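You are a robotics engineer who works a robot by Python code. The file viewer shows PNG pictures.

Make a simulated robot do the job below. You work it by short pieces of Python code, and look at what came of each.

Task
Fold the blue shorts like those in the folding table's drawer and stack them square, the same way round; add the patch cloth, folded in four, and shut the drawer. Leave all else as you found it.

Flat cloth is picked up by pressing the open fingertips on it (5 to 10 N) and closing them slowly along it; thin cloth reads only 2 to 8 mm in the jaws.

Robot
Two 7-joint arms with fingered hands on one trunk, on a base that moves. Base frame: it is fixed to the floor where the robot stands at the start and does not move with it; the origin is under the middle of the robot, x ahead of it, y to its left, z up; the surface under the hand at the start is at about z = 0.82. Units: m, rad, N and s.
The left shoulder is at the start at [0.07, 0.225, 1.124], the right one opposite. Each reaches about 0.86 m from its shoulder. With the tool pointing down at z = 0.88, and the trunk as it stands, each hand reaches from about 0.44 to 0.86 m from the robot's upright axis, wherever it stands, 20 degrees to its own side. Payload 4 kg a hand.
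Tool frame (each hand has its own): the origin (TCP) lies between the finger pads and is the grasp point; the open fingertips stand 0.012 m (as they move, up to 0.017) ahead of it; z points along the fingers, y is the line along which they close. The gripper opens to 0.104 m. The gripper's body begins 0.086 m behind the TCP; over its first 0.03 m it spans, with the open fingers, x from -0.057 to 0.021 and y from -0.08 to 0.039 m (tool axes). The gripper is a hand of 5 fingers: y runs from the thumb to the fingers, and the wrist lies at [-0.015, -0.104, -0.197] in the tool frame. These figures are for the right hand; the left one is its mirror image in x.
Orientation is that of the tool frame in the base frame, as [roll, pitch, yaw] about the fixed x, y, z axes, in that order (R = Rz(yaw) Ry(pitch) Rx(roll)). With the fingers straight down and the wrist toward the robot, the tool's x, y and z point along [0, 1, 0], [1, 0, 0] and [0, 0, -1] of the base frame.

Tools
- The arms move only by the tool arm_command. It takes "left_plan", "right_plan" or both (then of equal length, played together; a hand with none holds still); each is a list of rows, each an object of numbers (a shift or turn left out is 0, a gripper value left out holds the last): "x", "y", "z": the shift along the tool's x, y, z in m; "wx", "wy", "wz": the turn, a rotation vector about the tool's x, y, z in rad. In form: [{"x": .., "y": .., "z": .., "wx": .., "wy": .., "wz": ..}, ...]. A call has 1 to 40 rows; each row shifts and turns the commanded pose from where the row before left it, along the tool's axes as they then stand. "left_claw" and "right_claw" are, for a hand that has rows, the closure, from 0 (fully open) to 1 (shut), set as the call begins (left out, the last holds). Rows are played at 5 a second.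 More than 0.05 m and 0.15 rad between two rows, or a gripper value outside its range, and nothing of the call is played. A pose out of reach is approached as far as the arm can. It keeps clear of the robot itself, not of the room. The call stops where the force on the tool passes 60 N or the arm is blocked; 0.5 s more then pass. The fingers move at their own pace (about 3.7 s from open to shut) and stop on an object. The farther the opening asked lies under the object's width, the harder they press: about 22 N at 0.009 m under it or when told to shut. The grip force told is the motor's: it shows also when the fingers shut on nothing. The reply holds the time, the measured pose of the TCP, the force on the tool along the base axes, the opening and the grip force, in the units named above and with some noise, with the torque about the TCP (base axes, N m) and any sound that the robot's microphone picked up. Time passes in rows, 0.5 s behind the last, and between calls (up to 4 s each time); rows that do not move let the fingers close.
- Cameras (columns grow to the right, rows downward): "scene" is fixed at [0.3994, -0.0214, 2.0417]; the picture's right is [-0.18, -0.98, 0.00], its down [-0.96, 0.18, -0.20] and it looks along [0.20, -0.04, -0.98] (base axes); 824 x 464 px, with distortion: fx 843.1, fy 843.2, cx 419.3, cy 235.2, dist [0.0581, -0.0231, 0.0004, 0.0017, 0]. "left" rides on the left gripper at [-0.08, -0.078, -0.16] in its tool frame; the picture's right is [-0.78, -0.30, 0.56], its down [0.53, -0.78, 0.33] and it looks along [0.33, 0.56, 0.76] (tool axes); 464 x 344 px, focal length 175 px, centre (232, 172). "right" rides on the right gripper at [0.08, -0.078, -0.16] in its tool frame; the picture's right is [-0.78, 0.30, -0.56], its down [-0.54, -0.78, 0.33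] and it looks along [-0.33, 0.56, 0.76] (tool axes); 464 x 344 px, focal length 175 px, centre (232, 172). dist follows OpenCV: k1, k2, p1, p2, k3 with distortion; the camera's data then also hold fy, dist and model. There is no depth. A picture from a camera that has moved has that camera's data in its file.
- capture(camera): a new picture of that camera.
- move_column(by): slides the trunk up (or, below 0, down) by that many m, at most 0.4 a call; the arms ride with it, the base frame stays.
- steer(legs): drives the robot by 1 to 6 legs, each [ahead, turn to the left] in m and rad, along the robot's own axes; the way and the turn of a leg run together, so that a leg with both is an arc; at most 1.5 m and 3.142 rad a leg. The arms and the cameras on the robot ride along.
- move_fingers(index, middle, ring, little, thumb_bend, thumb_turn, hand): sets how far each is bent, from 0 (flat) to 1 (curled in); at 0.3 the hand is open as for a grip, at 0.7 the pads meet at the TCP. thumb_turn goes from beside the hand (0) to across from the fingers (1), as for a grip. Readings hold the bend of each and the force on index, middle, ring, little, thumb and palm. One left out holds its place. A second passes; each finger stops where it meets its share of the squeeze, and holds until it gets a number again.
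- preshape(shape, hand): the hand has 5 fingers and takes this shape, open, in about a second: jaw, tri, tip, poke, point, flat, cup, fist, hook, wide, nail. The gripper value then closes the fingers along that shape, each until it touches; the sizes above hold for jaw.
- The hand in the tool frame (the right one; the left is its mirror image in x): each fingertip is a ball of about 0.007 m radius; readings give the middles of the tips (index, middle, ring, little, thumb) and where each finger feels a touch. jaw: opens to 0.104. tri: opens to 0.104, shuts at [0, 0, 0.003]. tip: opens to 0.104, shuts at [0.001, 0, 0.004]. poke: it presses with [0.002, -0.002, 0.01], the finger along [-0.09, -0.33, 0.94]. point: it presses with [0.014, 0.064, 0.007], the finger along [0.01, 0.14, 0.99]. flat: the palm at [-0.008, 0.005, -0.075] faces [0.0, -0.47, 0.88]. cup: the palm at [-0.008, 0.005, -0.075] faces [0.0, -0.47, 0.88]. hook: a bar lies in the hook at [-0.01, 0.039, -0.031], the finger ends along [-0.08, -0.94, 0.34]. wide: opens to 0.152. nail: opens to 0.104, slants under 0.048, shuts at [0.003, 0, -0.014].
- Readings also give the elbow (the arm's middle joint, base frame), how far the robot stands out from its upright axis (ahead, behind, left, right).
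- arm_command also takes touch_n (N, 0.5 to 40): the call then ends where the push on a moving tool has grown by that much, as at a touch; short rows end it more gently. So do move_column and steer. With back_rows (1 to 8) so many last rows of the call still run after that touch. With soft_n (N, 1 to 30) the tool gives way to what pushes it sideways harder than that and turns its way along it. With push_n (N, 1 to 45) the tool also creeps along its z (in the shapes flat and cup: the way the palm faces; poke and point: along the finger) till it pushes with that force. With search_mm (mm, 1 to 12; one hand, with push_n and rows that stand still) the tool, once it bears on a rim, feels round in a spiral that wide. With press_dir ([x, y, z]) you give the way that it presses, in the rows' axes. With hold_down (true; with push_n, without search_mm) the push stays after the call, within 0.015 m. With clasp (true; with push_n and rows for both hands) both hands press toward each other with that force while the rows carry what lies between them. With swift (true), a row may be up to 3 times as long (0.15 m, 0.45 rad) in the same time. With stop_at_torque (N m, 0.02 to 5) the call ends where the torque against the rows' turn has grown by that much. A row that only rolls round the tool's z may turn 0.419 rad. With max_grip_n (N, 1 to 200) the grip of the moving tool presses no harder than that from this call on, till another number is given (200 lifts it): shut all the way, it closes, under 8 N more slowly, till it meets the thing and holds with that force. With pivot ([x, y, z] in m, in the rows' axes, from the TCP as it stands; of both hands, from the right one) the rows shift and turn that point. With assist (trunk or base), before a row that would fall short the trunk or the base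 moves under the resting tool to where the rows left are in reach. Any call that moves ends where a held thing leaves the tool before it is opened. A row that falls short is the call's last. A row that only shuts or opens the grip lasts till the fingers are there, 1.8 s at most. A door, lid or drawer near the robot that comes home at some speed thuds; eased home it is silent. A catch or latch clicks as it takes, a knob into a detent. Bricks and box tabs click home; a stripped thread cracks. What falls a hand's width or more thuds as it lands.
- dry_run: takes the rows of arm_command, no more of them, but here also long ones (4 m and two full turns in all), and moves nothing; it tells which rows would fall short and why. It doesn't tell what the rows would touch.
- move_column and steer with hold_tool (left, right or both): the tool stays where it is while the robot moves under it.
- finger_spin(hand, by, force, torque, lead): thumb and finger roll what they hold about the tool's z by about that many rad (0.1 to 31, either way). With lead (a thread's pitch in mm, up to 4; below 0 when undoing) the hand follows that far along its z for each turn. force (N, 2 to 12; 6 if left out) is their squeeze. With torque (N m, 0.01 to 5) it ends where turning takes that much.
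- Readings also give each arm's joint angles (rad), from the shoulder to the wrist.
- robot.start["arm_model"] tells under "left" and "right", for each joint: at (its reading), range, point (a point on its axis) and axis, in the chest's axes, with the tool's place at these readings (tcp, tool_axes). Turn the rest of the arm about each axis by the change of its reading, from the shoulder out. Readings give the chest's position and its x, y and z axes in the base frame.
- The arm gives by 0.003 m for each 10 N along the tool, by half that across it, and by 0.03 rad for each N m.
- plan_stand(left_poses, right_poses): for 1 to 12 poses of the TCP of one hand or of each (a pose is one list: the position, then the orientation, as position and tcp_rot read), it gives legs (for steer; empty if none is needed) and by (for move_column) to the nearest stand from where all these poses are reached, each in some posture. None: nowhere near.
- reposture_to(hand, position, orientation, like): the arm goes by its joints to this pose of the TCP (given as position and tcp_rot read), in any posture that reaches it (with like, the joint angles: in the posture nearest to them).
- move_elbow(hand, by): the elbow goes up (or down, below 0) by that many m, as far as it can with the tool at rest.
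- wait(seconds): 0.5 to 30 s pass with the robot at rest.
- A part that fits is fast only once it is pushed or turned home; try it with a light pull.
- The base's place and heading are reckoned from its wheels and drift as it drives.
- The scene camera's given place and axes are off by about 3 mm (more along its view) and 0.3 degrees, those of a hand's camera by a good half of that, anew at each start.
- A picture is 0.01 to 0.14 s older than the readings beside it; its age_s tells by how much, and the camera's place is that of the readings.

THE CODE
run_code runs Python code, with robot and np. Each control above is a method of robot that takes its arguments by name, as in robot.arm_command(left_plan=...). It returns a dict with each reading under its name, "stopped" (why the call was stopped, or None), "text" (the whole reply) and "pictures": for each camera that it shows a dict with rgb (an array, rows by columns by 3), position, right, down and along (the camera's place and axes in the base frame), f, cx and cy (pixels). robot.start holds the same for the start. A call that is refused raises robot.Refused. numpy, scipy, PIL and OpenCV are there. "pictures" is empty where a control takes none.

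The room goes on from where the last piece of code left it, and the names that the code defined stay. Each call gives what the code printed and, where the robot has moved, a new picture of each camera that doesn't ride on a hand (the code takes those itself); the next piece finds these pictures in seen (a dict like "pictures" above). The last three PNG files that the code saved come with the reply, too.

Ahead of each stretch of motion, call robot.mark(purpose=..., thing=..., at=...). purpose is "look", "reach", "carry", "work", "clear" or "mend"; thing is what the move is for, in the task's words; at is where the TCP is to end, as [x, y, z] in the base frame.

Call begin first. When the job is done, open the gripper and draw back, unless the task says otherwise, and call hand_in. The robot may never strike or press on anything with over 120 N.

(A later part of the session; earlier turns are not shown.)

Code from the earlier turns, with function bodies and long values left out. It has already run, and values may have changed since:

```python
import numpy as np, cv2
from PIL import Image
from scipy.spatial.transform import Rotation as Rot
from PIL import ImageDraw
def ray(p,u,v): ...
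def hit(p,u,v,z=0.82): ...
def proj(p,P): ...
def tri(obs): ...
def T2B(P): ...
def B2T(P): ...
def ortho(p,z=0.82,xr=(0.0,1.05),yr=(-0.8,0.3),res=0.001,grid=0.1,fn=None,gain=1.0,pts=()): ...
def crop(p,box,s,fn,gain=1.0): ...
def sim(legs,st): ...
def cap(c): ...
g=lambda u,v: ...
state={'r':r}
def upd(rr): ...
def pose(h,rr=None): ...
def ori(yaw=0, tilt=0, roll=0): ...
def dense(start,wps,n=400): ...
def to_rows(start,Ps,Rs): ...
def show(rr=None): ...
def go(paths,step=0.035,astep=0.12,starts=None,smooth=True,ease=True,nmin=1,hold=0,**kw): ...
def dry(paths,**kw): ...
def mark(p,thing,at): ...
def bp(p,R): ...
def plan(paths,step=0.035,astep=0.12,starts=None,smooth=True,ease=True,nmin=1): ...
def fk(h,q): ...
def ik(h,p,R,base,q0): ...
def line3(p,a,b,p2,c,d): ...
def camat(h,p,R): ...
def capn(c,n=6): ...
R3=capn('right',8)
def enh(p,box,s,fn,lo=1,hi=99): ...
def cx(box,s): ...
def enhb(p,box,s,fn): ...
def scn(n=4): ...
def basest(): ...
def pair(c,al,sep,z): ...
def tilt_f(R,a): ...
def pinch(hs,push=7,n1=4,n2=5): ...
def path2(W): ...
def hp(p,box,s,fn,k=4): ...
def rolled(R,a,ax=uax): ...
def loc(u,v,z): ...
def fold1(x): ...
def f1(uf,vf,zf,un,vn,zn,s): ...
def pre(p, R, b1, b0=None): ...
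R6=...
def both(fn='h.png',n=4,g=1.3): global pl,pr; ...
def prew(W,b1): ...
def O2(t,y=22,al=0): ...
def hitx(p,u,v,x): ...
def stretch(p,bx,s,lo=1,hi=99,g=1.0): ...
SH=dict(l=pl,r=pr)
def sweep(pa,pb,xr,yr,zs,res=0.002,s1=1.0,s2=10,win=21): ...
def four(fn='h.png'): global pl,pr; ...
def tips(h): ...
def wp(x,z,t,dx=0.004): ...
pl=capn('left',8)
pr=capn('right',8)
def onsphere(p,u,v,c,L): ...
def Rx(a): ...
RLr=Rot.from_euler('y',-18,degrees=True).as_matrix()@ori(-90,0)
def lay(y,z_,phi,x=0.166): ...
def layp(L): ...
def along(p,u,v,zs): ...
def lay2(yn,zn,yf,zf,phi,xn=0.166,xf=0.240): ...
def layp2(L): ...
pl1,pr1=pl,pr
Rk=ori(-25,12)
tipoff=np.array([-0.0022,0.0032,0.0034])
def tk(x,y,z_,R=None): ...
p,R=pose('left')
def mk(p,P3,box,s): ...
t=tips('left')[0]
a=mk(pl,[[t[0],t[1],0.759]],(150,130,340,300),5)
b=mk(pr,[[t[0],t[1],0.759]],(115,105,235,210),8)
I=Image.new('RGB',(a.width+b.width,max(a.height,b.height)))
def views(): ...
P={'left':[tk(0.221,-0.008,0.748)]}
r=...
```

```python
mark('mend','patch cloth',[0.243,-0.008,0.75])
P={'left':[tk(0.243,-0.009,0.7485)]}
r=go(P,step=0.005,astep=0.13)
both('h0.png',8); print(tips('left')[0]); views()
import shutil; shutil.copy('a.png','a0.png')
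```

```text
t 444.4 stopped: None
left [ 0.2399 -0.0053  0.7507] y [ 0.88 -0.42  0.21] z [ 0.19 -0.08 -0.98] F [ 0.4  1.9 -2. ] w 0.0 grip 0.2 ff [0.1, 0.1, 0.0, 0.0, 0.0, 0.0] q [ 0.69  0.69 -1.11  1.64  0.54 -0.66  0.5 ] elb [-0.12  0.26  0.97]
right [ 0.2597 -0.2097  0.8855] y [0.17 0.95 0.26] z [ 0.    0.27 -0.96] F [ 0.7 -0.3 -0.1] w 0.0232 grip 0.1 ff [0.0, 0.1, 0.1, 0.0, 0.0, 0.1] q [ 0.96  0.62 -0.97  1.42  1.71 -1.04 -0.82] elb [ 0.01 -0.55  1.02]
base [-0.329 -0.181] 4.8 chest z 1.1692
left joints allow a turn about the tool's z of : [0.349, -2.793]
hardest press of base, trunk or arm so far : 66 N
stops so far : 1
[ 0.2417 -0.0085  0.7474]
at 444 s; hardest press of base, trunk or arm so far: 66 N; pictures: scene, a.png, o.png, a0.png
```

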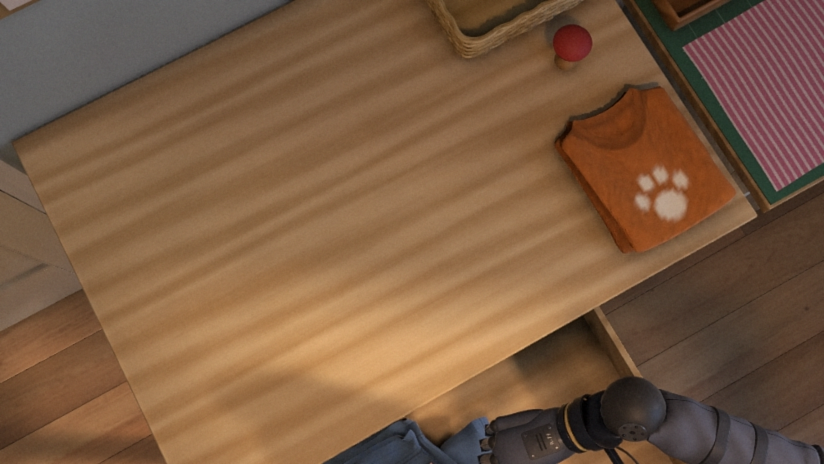

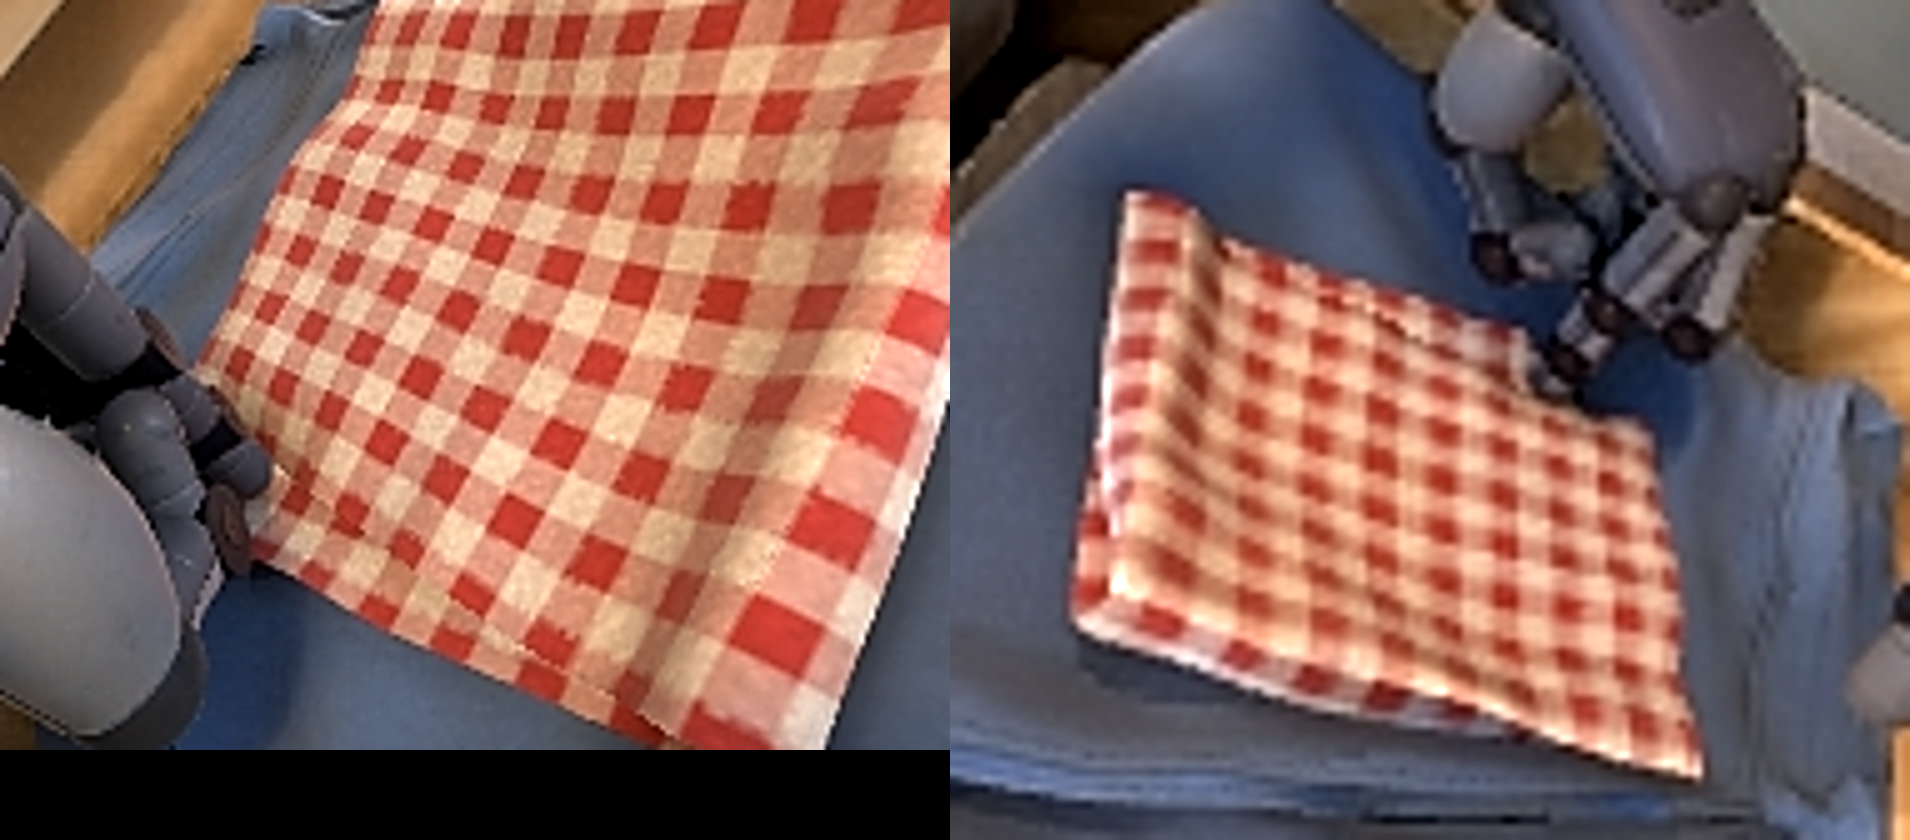

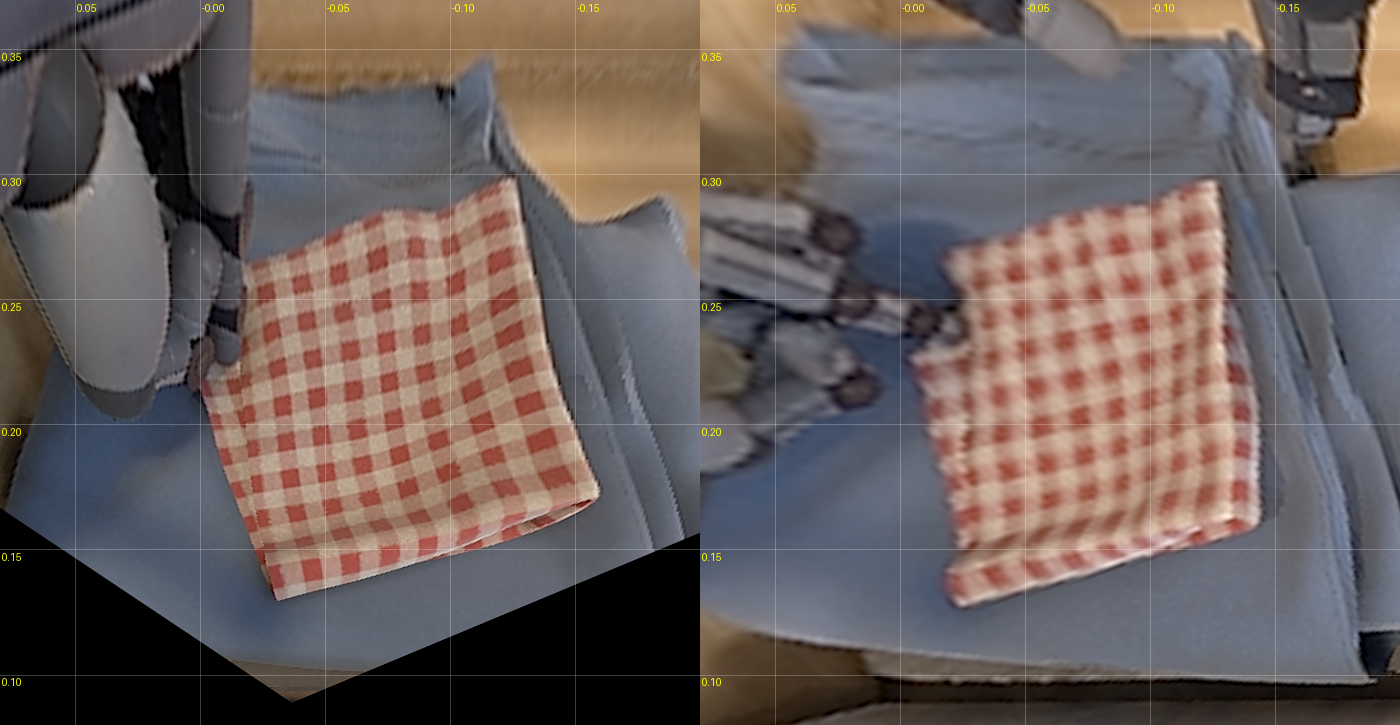

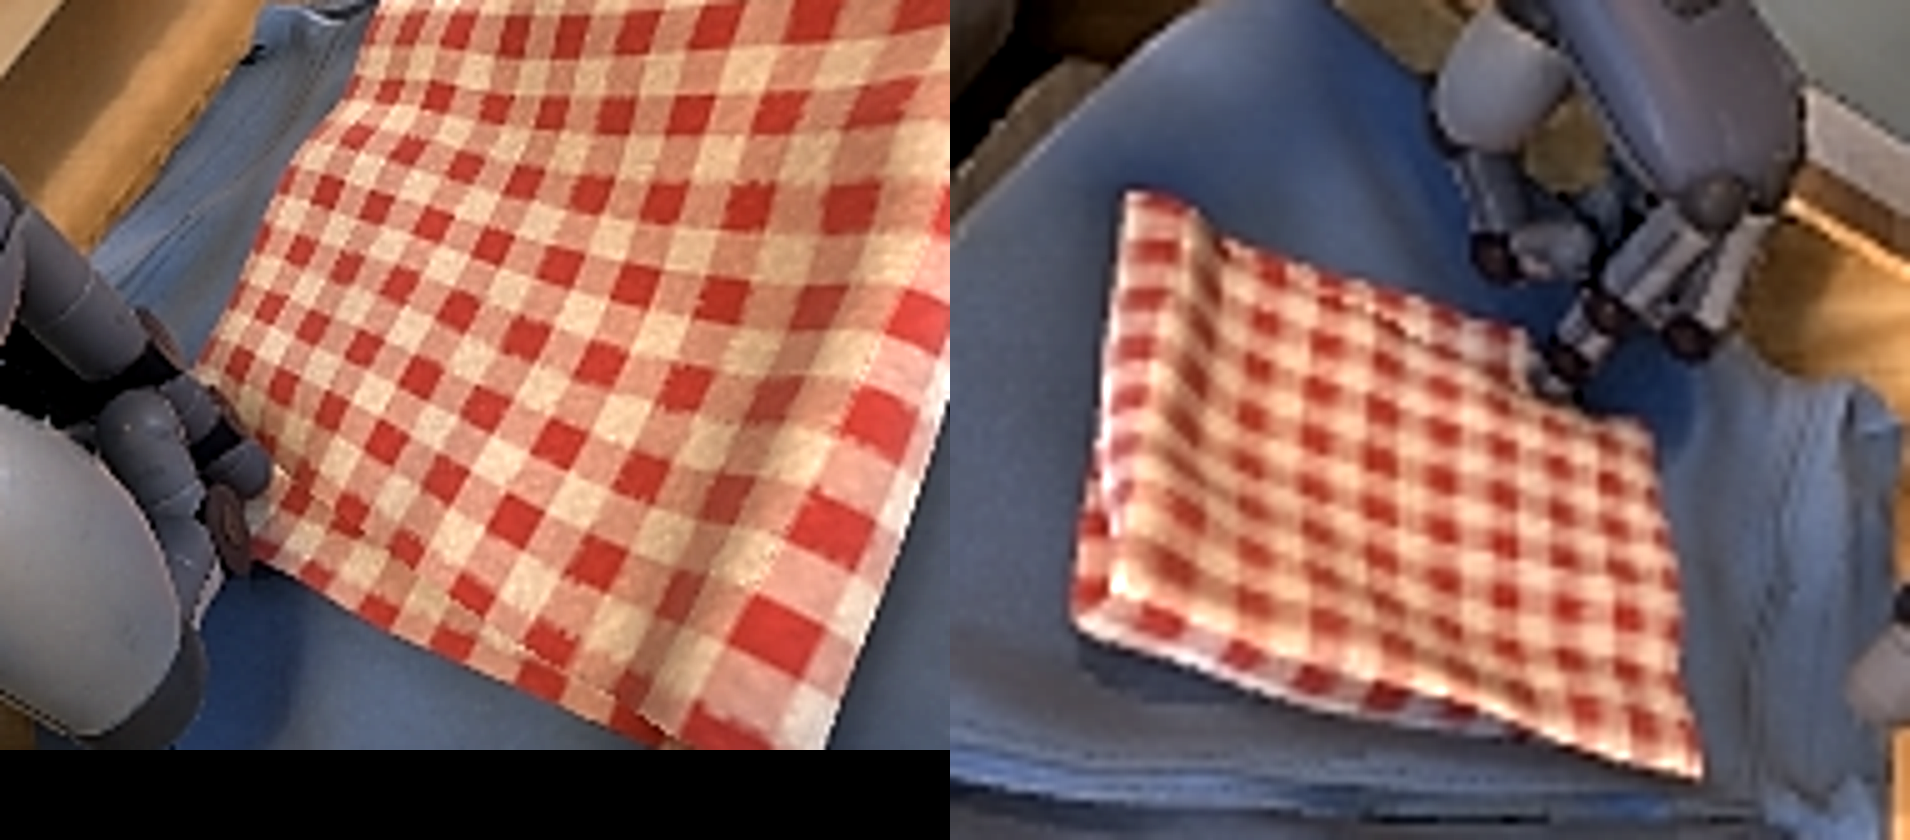

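```python
P={'left':[tk(0.241,-0.006,0.765),tk(0.222,0.0,0.785)]}
r=go(P,step=0.01,astep=0.13)
both('h.png',8); print(tips('left')[0]); views()
stretch(pr,(170,130,215,170),20).save('b.png')
```

```text
t 446.0 stopped: None
left [0.2201 0.004  0.7875] y [ 0.89 -0.41  0.21] z [ 0.19 -0.08 -0.98] F [ 1.1 -0.4 -2. ] w 0.0 grip 0.1 ff [0.0, 0.0, 0.0, 0.0, 0.1, 0.0] q [ 0.7   0.78 -1.09  1.8   0.55 -0.74  0.56] elb [-0.13  0.29  0.99]
right [ 0.2598 -0.2096  0.8854] y [0.17 0.95 0.26] z [ 0.    0.27 -0.96] F [ 0.6 -0.6 -0.2] w 0.0232 grip 0.0 ff [0.0, 0.0, 0.1, 0.1, 0.1, 0.0] q [ 0.96  0.62 -0.97  1.42  1.71 -1.04 -0.82] elb [ 0.01 -0.55  1.02]
base [-0.329 -0.181] 4.8 chest z 1.1688
left joints allow a turn about the tool's z of : [3.316, -2.094]
hardest press of base, trunk or arm so far : 66 N
stops so far : 1
[0.2201 0.0014 0.7846]
at 446 s; hardest press of base, trunk or arm so far: 66 N; pictures: scene, a.png, o.png, b.png
```

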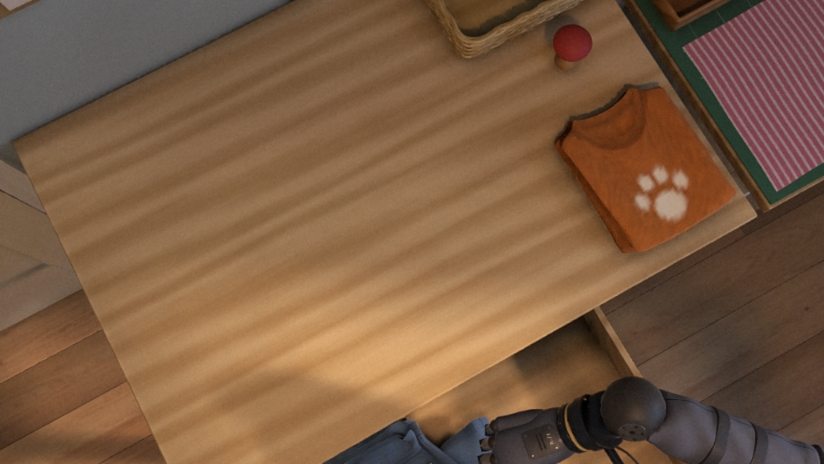

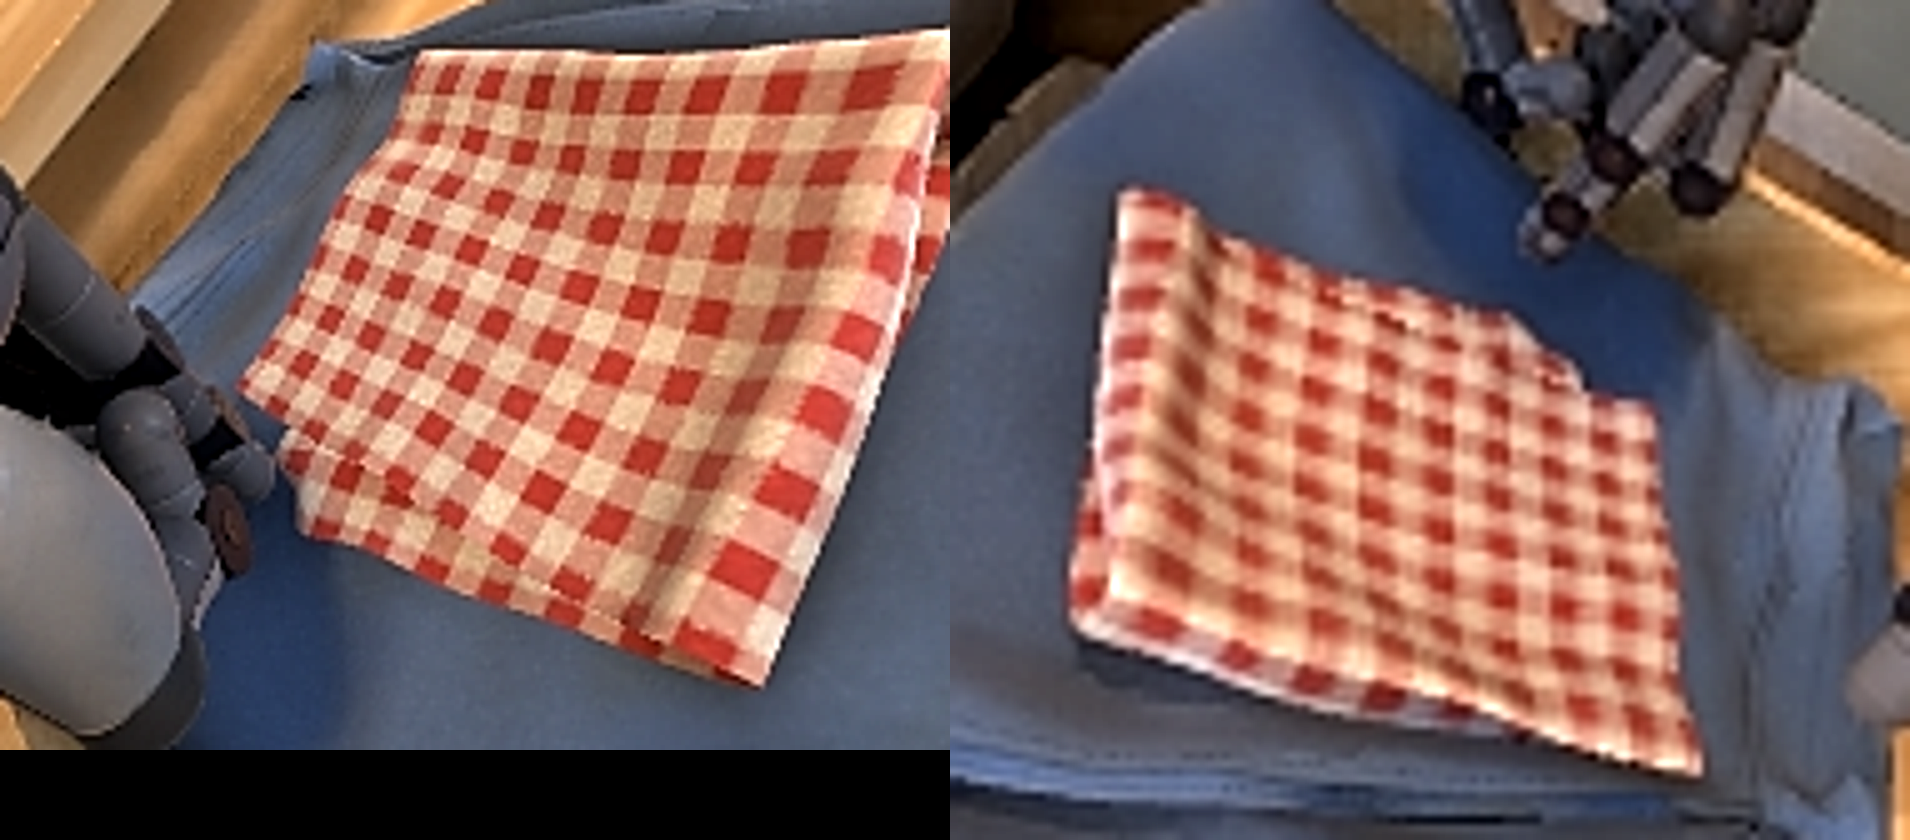

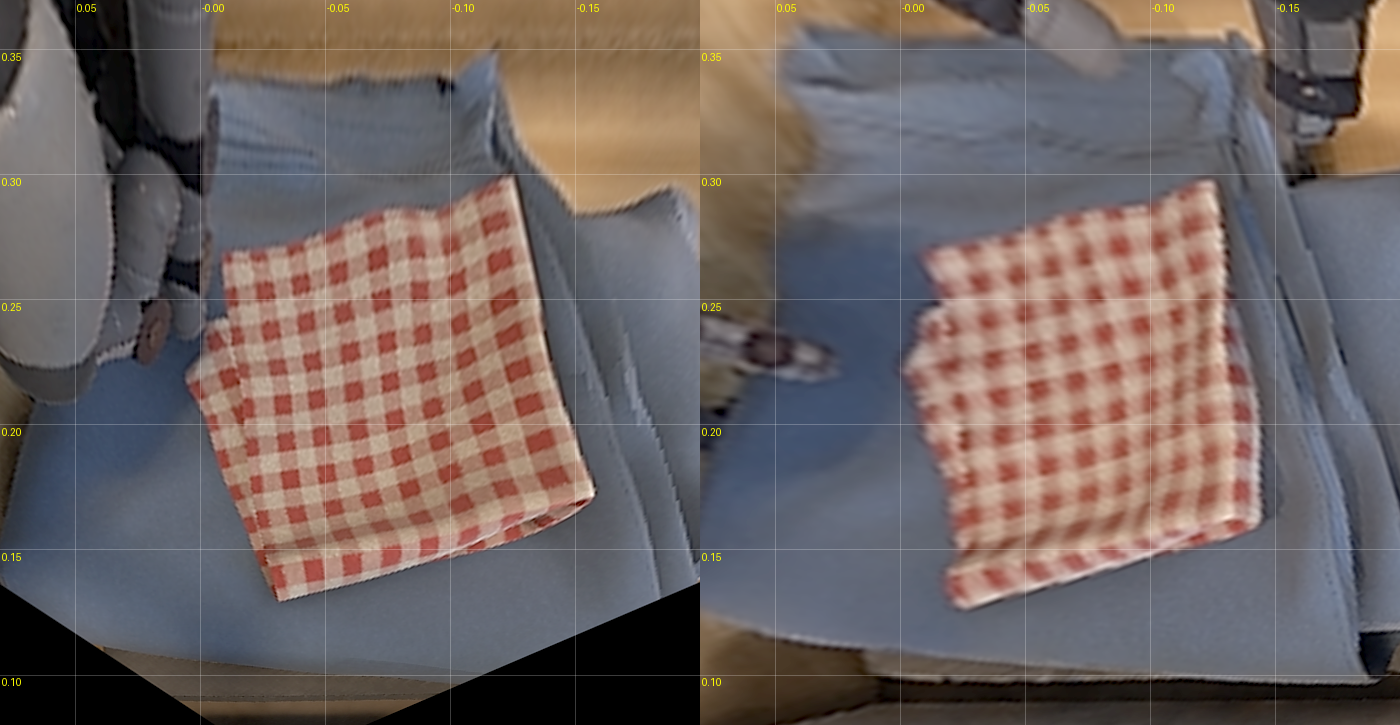

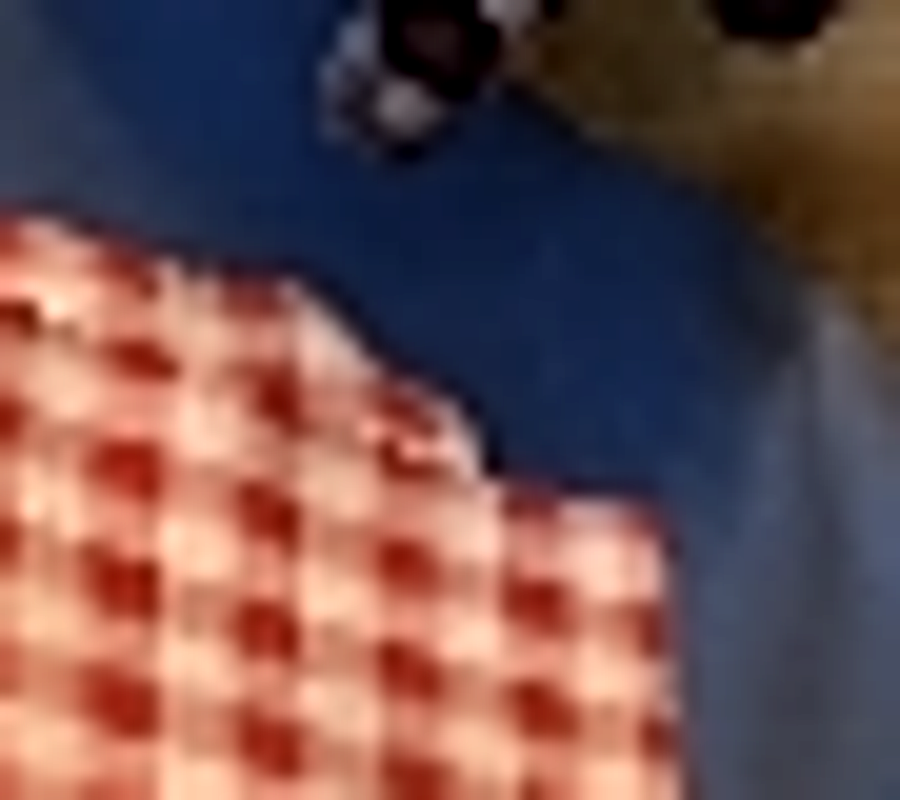

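```python
print('sample hem corner',along(pr,(1287-928)/2,557/2,[0.705,0.715,0.725]).tolist())
print('blue hem corner',along(pr,(1340-928)/2,530/2,[0.72,0.73,0.74]).tolist())
print('sample front hem corner',along(pr,(1010-928)/2,462/2,[0.705,0.715,0.725]).tolist())
print('blue front hem corner',along(pr,(1072-928)/2,440/2,[0.73,0.74,0.75]).tolist())
b=basest(); DZ=0.14
qL=np.array(state['r']['left_joint angles']); qR=np.array(state['r']['right_joint angles'])
WL=[(np.array([0.16,0.0,0.85]),ori(-25,20)),(np.array([0.06,-0.015,0.875]),ori(-28,38)),(np.array([0.015,-0.03,0.865]),ori(-30,52))]
WR=[(np.array([0.23,-0.29,0.96]),Rx(10)@ori(60,10)),(np.array([0.17,-0.40,1.05]),ori(35,30)),(np.array([0.13,-0.44,1.09]),ori(20,40))]
for p,R in WL:
    qL,ep,er,pts=ik('left',p,R,b,qL); print('L',p,qL.round(2),round(ep,4),round(er,3),'elb',pts[3].round(2),'wr',pts[5].round(2))
for p,R in WR:
    qR,ep,er,pts=ik('right',p,R,b,qR); print('R',p,qR.round(2),round(ep,4),round(er,3),'elb',pts[3].round(2),'wr',pts[5].round(2))
b2=(b[0],b[1],b[2],b[3]-DZ)
WP=[(np.array([0.045,-0.035,0.722]),ori(-28,58)),(np.array([0.15,-0.035,0.719]),ori(-22,66)),(np.array([0.30,-0.035,0.717]),ori(-16,72)),(np.array([0.42,-0.035,0.716]),ori(-12,74))]
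for p,R in WP:
    qL,ep,er,pts=ik('left',p,R,b2,qL); print('P',p,qL.round(2),round(ep,4),round(er,3),'elb',pts[3].round(2),'wr',pts[5].round(2))
dry({'left':WL,'right':WR})
dry({'left':WL+[(p+[0,0,DZ],R) for p,R in WP]})
```

```text
sample hem corner [[0.287, -0.249, 0.705], [0.284, -0.251, 0.715], [0.28, -0.253, 0.725]]
blue hem corner [[0.326, -0.226, 0.72], [0.32, -0.229, 0.73], [0.315, -0.232, 0.74]]
sample front hem corner [[0.093, -0.219, 0.705], [0.095, -0.222, 0.715], [0.098, -0.225, 0.725]]
blue front hem corner [[0.119, -0.206, 0.73], [0.12, -0.21, 0.74], [0.122, -0.214, 0.75]]
L [0.16 0.   0.85] [ 0.55  0.96 -0.97  2.15  0.37 -0.75  0.74] 0.0 0.0 elb [-0.19  0.32  1.  ] wr [0.02 0.08 1.  ]
L [ 0.06  -0.015  0.875] [-0.28  0.94 -0.43  2.42 -0.15 -0.43  0.81] 0.0 0.001 elb [-0.34  0.31  0.97] wr [-0.11  0.09  0.97]
L [ 0.015 -0.03   0.865] [-0.67  0.64 -0.21  2.33 -0.29  0.07  0.62] 0.0 0.001 elb [-0.44  0.23  0.95] wr [-0.17  0.09  0.9 ]
R [ 0.23 -0.29  0.96] [ 0.89  0.97 -0.86  1.84  1.6  -0.86 -0.32] 0.0 0.001 elb [-0.05 -0.65  1.05] wr [ 0.17 -0.44  1.11]
R [ 0.17 -0.4   1.05] [ 0.94  1.63 -0.96  2.33  1.15 -0.41  0.47] 0.0 0.002 elb [-0.21 -0.73  1.18] wr [ 0.02 -0.52  1.17]
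R [ 0.13 -0.44  1.09] [ 1.31  1.9  -1.32  2.48  0.79 -0.29  0.91] 0.0047 0.101 elb [-0.3  -0.72  1.2 ] wr [-0.04 -0.55  1.18]
P [ 0.045 -0.035  0.722] [-0.57  0.52 -0.23  2.22 -0.3   0.17  0.59] 0.0 0.0 elb [-0.43  0.2   0.78] wr [-0.14  0.08  0.74]
P [ 0.15  -0.035  0.719] [-0.27  0.3  -0.26  1.93 -0.31  0.25  0.54] 0.0 0.0 elb [-0.35  0.14  0.72] wr [-0.05  0.06  0.7 ]
P [ 0.3   -0.035  0.717] [ 0.14  0.07 -0.21  1.43 -0.32  0.39  0.44] 0.0 0.0 elb [-0.21  0.07  0.71] wr [0.09 0.04 0.68]
P [ 0.42  -0.035  0.716] [ 0.55 -0.07 -0.1   0.79 -0.28  0.61  0.28] 0.0 0.001 elb [-0.09  0.04  0.76] wr [0.21 0.03 0.67]
rows 12
right hand would fall short: row 11, 12 (row 11: joint 4 at its end (1 is at the shoulder); short by 0.005 m and 0.017 rad; the last pose is in reach with the trunk moved by -0.1 m; with assist the robot looks for a place from which the rows are in reach)
left fingertips at the last pose, as now bent (base frame): [[0.026, -0.026, 0.865], [-0.014, -0.006, 0.892], [-0.018, 0.011, 0.894], [-0.022, 0.024, 0.896], [-0.011, -0.022, 0.889]]
right fingertips at the last pose, as now bent (base frame): [[0.276, -0.364, 1.1], [0.241, -0.401, 1.125], [0.246, -0.419, 1.129], [0.249, -0.432, 1.134], [0.252, -0.383, 1.076]]
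rows 21
every row is in reach
left fingertips at the last pose, as now bent (base frame): [[0.412, 0.099, 0.857], [0.362, 0.104, 0.866], [0.352, 0.119, 0.865], [0.344, 0.13, 0.865], [0.37, 0.09, 0.865]]
at 446 s; hardest press of base, trunk or arm so far: 66 N; pictures: scene
```

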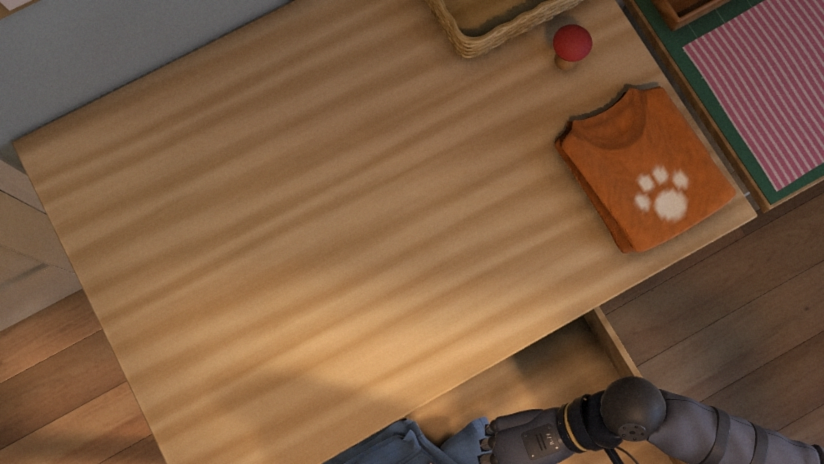

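```python
def ispic(v): return isinstance(v,dict) and 'rgb' in v and 'position' in v
L=[]
for k,v in list(globals().items()):
    if ispic(v): L.append((k,v))
    elif isinstance(v,(list,tuple)) and len(v) and ispic(v[0]): L+= [(f'{k}[{i}]',w) for i,w in enumerate(v) if ispic(w)]
    elif isinstance(v,dict) and len(v) and any(ispic(w) for w in v.values()): L+=[(f'{k}[{i}]',w) for i,w in v.items() if ispic(w)]
print(len(L),[k for k,_ in L])
import os; print(sorted(os.listdir('.')))
W=232;H=172;n=len(L);cols=8
I=Image.new('RGB',(W*cols,H*((n+cols-1)//cols)))
for i,(k,v) in enumerate(L):
    im=Image.fromarray(np.asarray(v['rgb']).astype(np.uint8)).resize((W,H)); ImageDraw.Draw(im).text((2,2),k,fill=(255,255,0)); I.paste(im,((i%cols)*W,(i//cols)*H))
I.save('all.png')
```

```text
37 ['seen[scene]', 'pics[scene]', 'pics[left]', 'pics[right]', 'L0', 'R0', 'L1', 'R1', 'S1', 'L2', 'R2', 'R3', 'S3', 'pr', 'L4', 'R4', 'S4', 'L5', 'R5', 'S5', 'pl', 'Sfold', 'L6', 'R6', 'pr0', 'ps', 'ims[0]', 'ims[1]', 'ims[2]', 'ims[3]', 'ims[4]', 'ims[5]', 'SH[l]', 'SH[r]', 'pl0', 'pl1', 'pr1']
['.link', '.mark', '.new', '.shown', 'a.png', 'a0.png', 'b.png', 'c.png', 'c2.png', 'h.png', 'h0.png', 'l.png', 'l0.png', 'left0.png', 'now.json', 'o.png', 'oL.png', 'oR.png', 'pics', 'printed.txt', 'r.png', 'r0.png', 'right0.png', 's.png', 'scene0.png']
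at 446 s; hardest press of base, trunk or arm so far: 66 N; pictures: all.png
```

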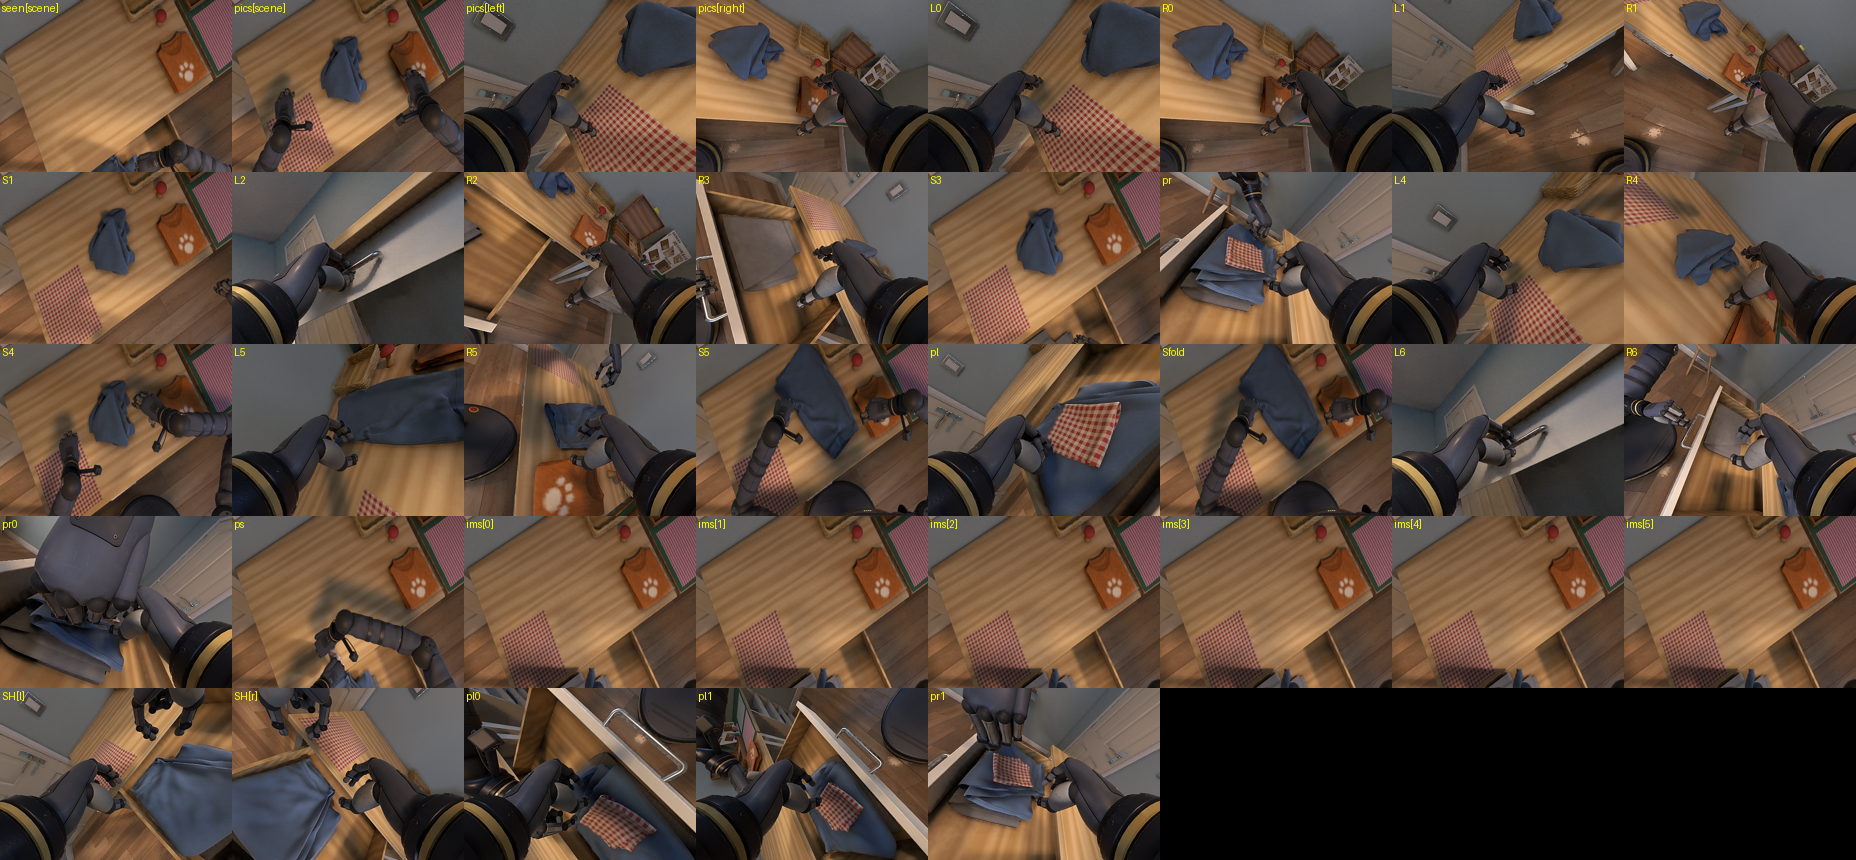

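```python
xr=(0.0,0.45); yr=(-0.33,0.13)
ims_=[]
for p,z_ in [(R3,0.725),(pr1,0.745),(pl1,0.75),(SH['l'],0.75),(SH['r'],0.75),(R6,0.725)]:
    ortho(p,z_,xr,yr,0.00075,0.05,'t.png',1.6); ims_.append(Image.open('t.png').copy())
w,h=ims_[0].size
I=Image.new('RGB',(w*3,h*2))
for i,im in enumerate(ims_): I.paste(im,((i%3)*w,(i//3)*h))
os.remove('t.png'); I.save('all.png')
```

```text
at 446 s; hardest press of base, trunk or arm so far: 66 N; pictures: all.png
```

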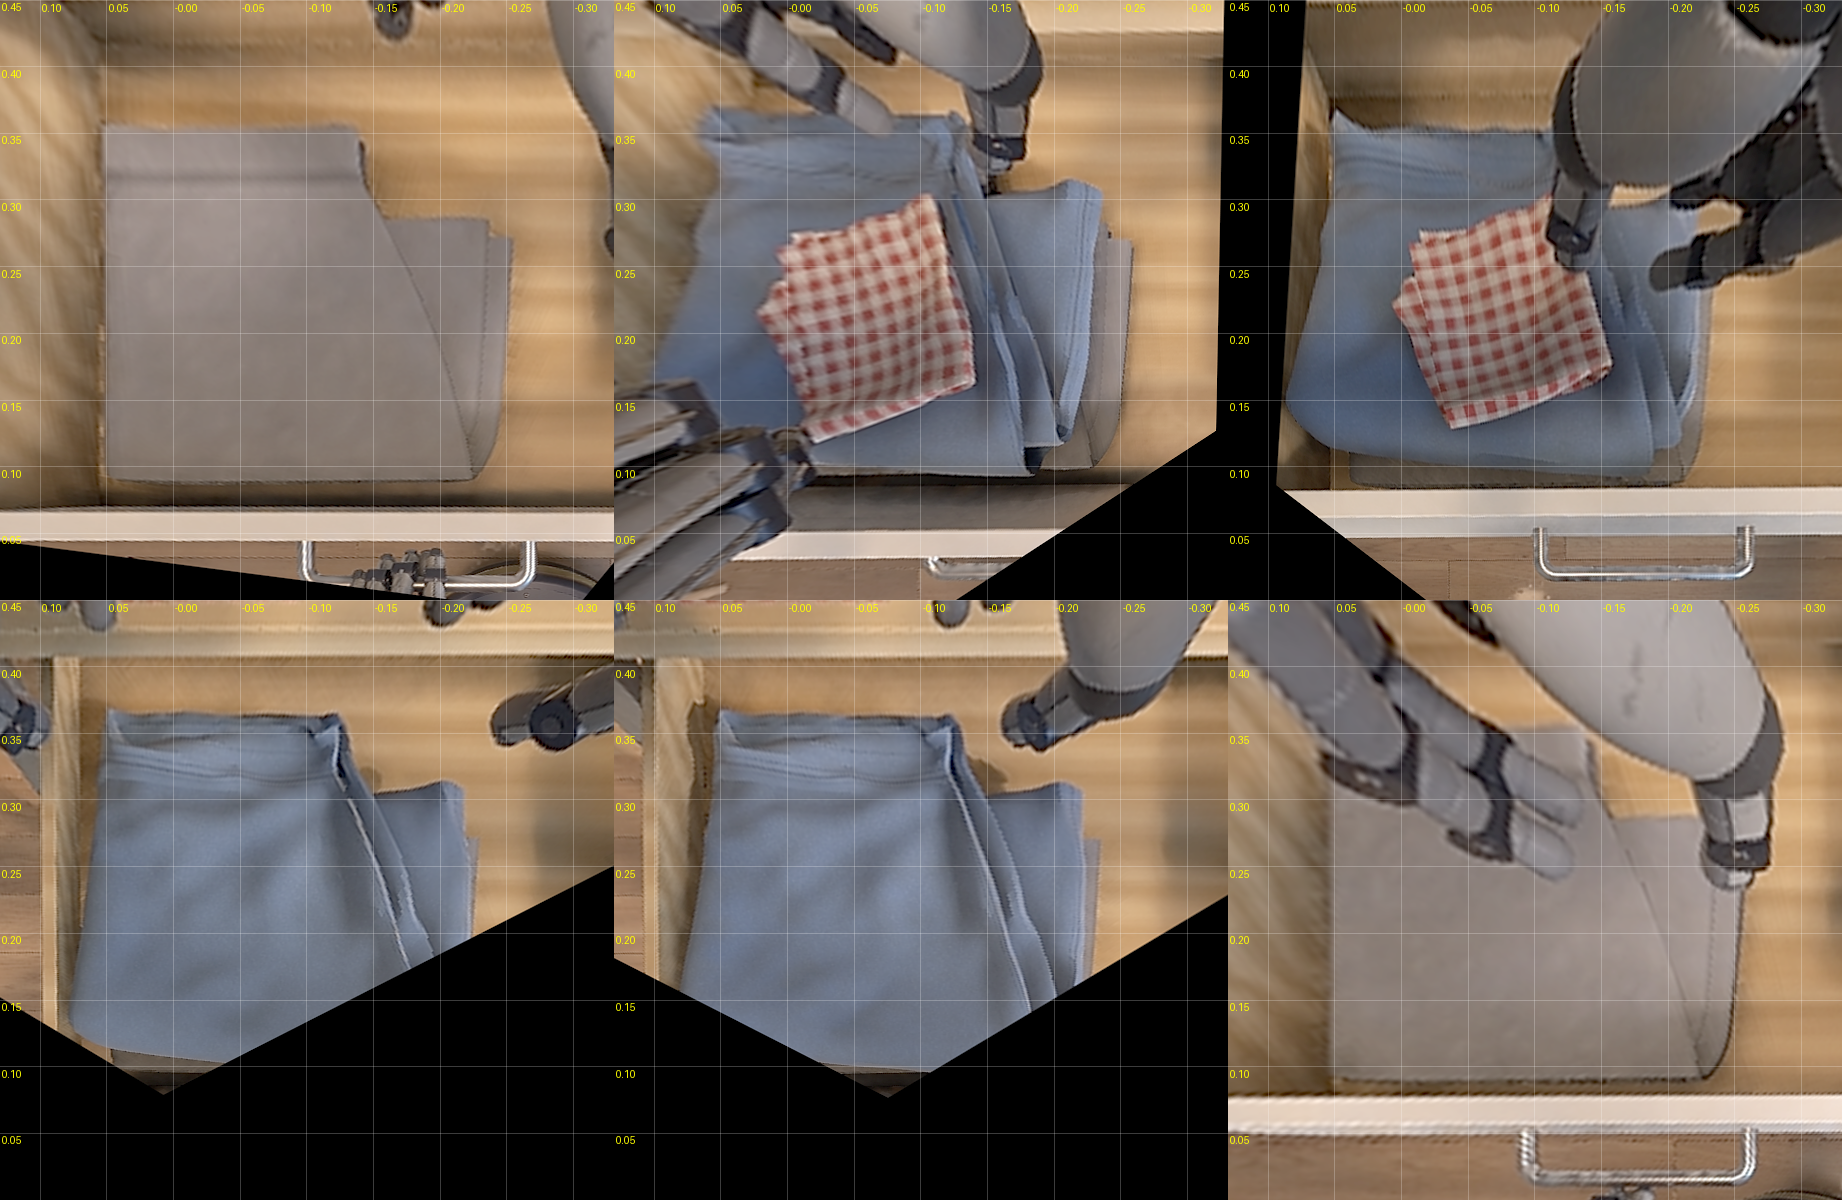

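```python
def camdir(R,u,v,hand='left'):
    right=np.array([-0.78,-0.30,0.56]); down=np.array([0.53,-0.78,0.33]); al=np.array([0.33,0.56,0.76])
    return R@(al+(u-232)/175*right+(v-172)/175*down)
o=np.array([0.2006,-0.1066,0.9647])+RLr@np.array([-0.08,-0.078,-0.16]); d_=camdir(RLr,318,14)
print('stand foot',(o-d_*o[2]/d_[2]).round(2))
print('stool foot',along(pr,(1101-928)/2,165/2,[0.0]))
WR=[(np.array([0.25,-0.27,0.96]),Rx(8)@ori(65,8)),(np.array([0.235,-0.32,1.01]),ori(52,18)),(np.array([0.22,-0.35,1.04]),ori(42,26))]
qR=np.array(state['r']['right_joint angles'])
for p,R in WR:
    qR,ep,er,pts=ik('right',p,R,b,qR); print('R',p,qR.round(2),round(ep,4),round(er,3),'elb',pts[3].round(2),'wr',pts[5].round(2))
WL=[(np.array([0.16,0.0,0.845]),ori(-25,20)),(np.array([0.065,-0.015,0.868]),ori(-28,38)),(np.array([0.022,-0.033,0.864]),ori(-29,54))]
dry({'left':WL,'right':WR},step=0.03)
```

```text
stand foot [-0.28 -1.44  0.  ]
stool foot [[-0.407  1.016  0.   ]]
R [ 0.25 -0.27  0.96] [ 0.99  0.84 -0.9   1.71  1.61 -0.98 -0.41] 0.0 0.0 elb [-0.02 -0.62  1.05] wr [ 0.21 -0.42  1.12]
R [ 0.235 -0.32   1.01 ] [ 0.97  1.06 -0.82  1.95  1.44 -0.9  -0.08] 0.0 0.0 elb [-0.06 -0.67  1.08] wr [ 0.15 -0.46  1.17]
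R [ 0.22 -0.35  1.04] [ 0.86  1.25 -0.75  2.13  1.29 -0.71  0.19] 0.0 0.0 elb [-0.12 -0.7   1.1 ] wr [ 0.1  -0.48  1.17]
rows 10
every row is in reach
left fingertips at the last pose, as now bent (base frame): [[0.034, -0.027, 0.864], [-0.007, -0.008, 0.89], [-0.012, 0.009, 0.892], [-0.016, 0.022, 0.894], [-0.004, -0.024, 0.887]]
right fingertips at the last pose, as now bent (base frame): [[0.329, -0.245, 1.045], [0.314, -0.286, 1.081], [0.326, -0.3, 1.087], [0.334, -0.309, 1.093], [0.311, -0.276, 1.029]]
at 446 s; hardest press of base, trunk or arm so far: 66 N; pictures: scene
```

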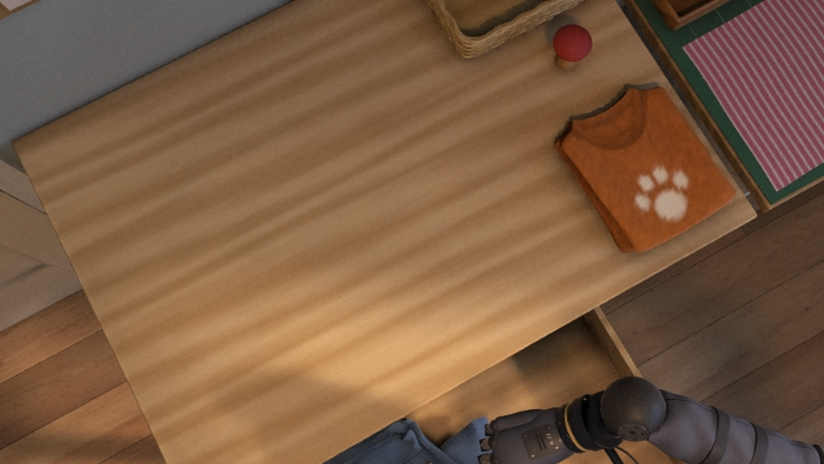

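```python
mark('reach','drawer',[0.022,-0.033,0.724])
r=go({'left':WL,'right':WR},step=0.03,right_claw=0.3)
pL=pose('left')[0]
if pL[0]<0.03:
    r=upd(robot.move_column(by=-0.14)); show(r)
both('h.png',6); print(tips('left')[0])
```

```text
t 448.5 stopped: None
left [ 0.0219 -0.0324  0.8645] y [ 0.52 -0.28  0.81] z [ 0.71 -0.4  -0.59] F [ 0.5  1.1 -1.9] w 0.0 grip 0.0 ff [0.0, 0.0, 0.0, 0.0, 0.0, 0.0] q [-0.66  0.51 -0.19  2.3  -0.91  0.14  1.18] elb [-0.45  0.2   0.93]
right [ 0.2198 -0.3484  1.0407] y [0.67 0.6  0.43] z [ 0.32  0.29 -0.9 ] F [0.3 0.1 0.7] w 0.0748 grip 0.1 ff [0.0, 0.1, 0.0, 0.0, 0.0, 0.0] q [ 0.9   1.27 -0.78  2.13  1.31 -0.7   0.19] elb [-0.12 -0.7   1.11]
base [-0.329 -0.181] 4.8 chest z 1.1686
left joints allow a turn about the tool's z of : [3.142, -1.222]
right joints allow a turn about the tool's z of : [2.443, -3.316]
hardest press of base, trunk or arm so far : 66 N
stops so far : 1
t 450.8 stopped: None
left [ 0.0212 -0.0331  0.7257] y [ 0.52 -0.28  0.81] z [ 0.7  -0.4  -0.59] F [-0.7 -0.7 -3.6] w 0.0 grip 0.1 ff [0.0, 0.1, 0.1, 0.0, 0.0, 0.0] q [-0.66  0.5  -0.18  2.31 -0.96  0.14  1.23] elb [-0.45  0.19  0.79]
right [ 0.22   -0.3496  0.9015] y [0.67 0.6  0.43] z [ 0.32  0.28 -0.9 ] F [-0.  -0.6 -1.8] w 0.0748 grip 0.1 ff [0.0, 0.1, 0.1, 0.0, 0.0, 0.0] q [ 0.91  1.27 -0.79  2.12  1.31 -0.7   0.19] elb [-0.12 -0.7   0.97]
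base [-0.329 -0.181] 4.8 chest z 1.028
hardest press of base, trunk or arm so far : 66 N
stops so far : 1
[ 0.0225 -0.0365  0.7243]
at 451 s; hardest press of base, trunk or arm so far: 66 N; pictures: scene, h.png
```

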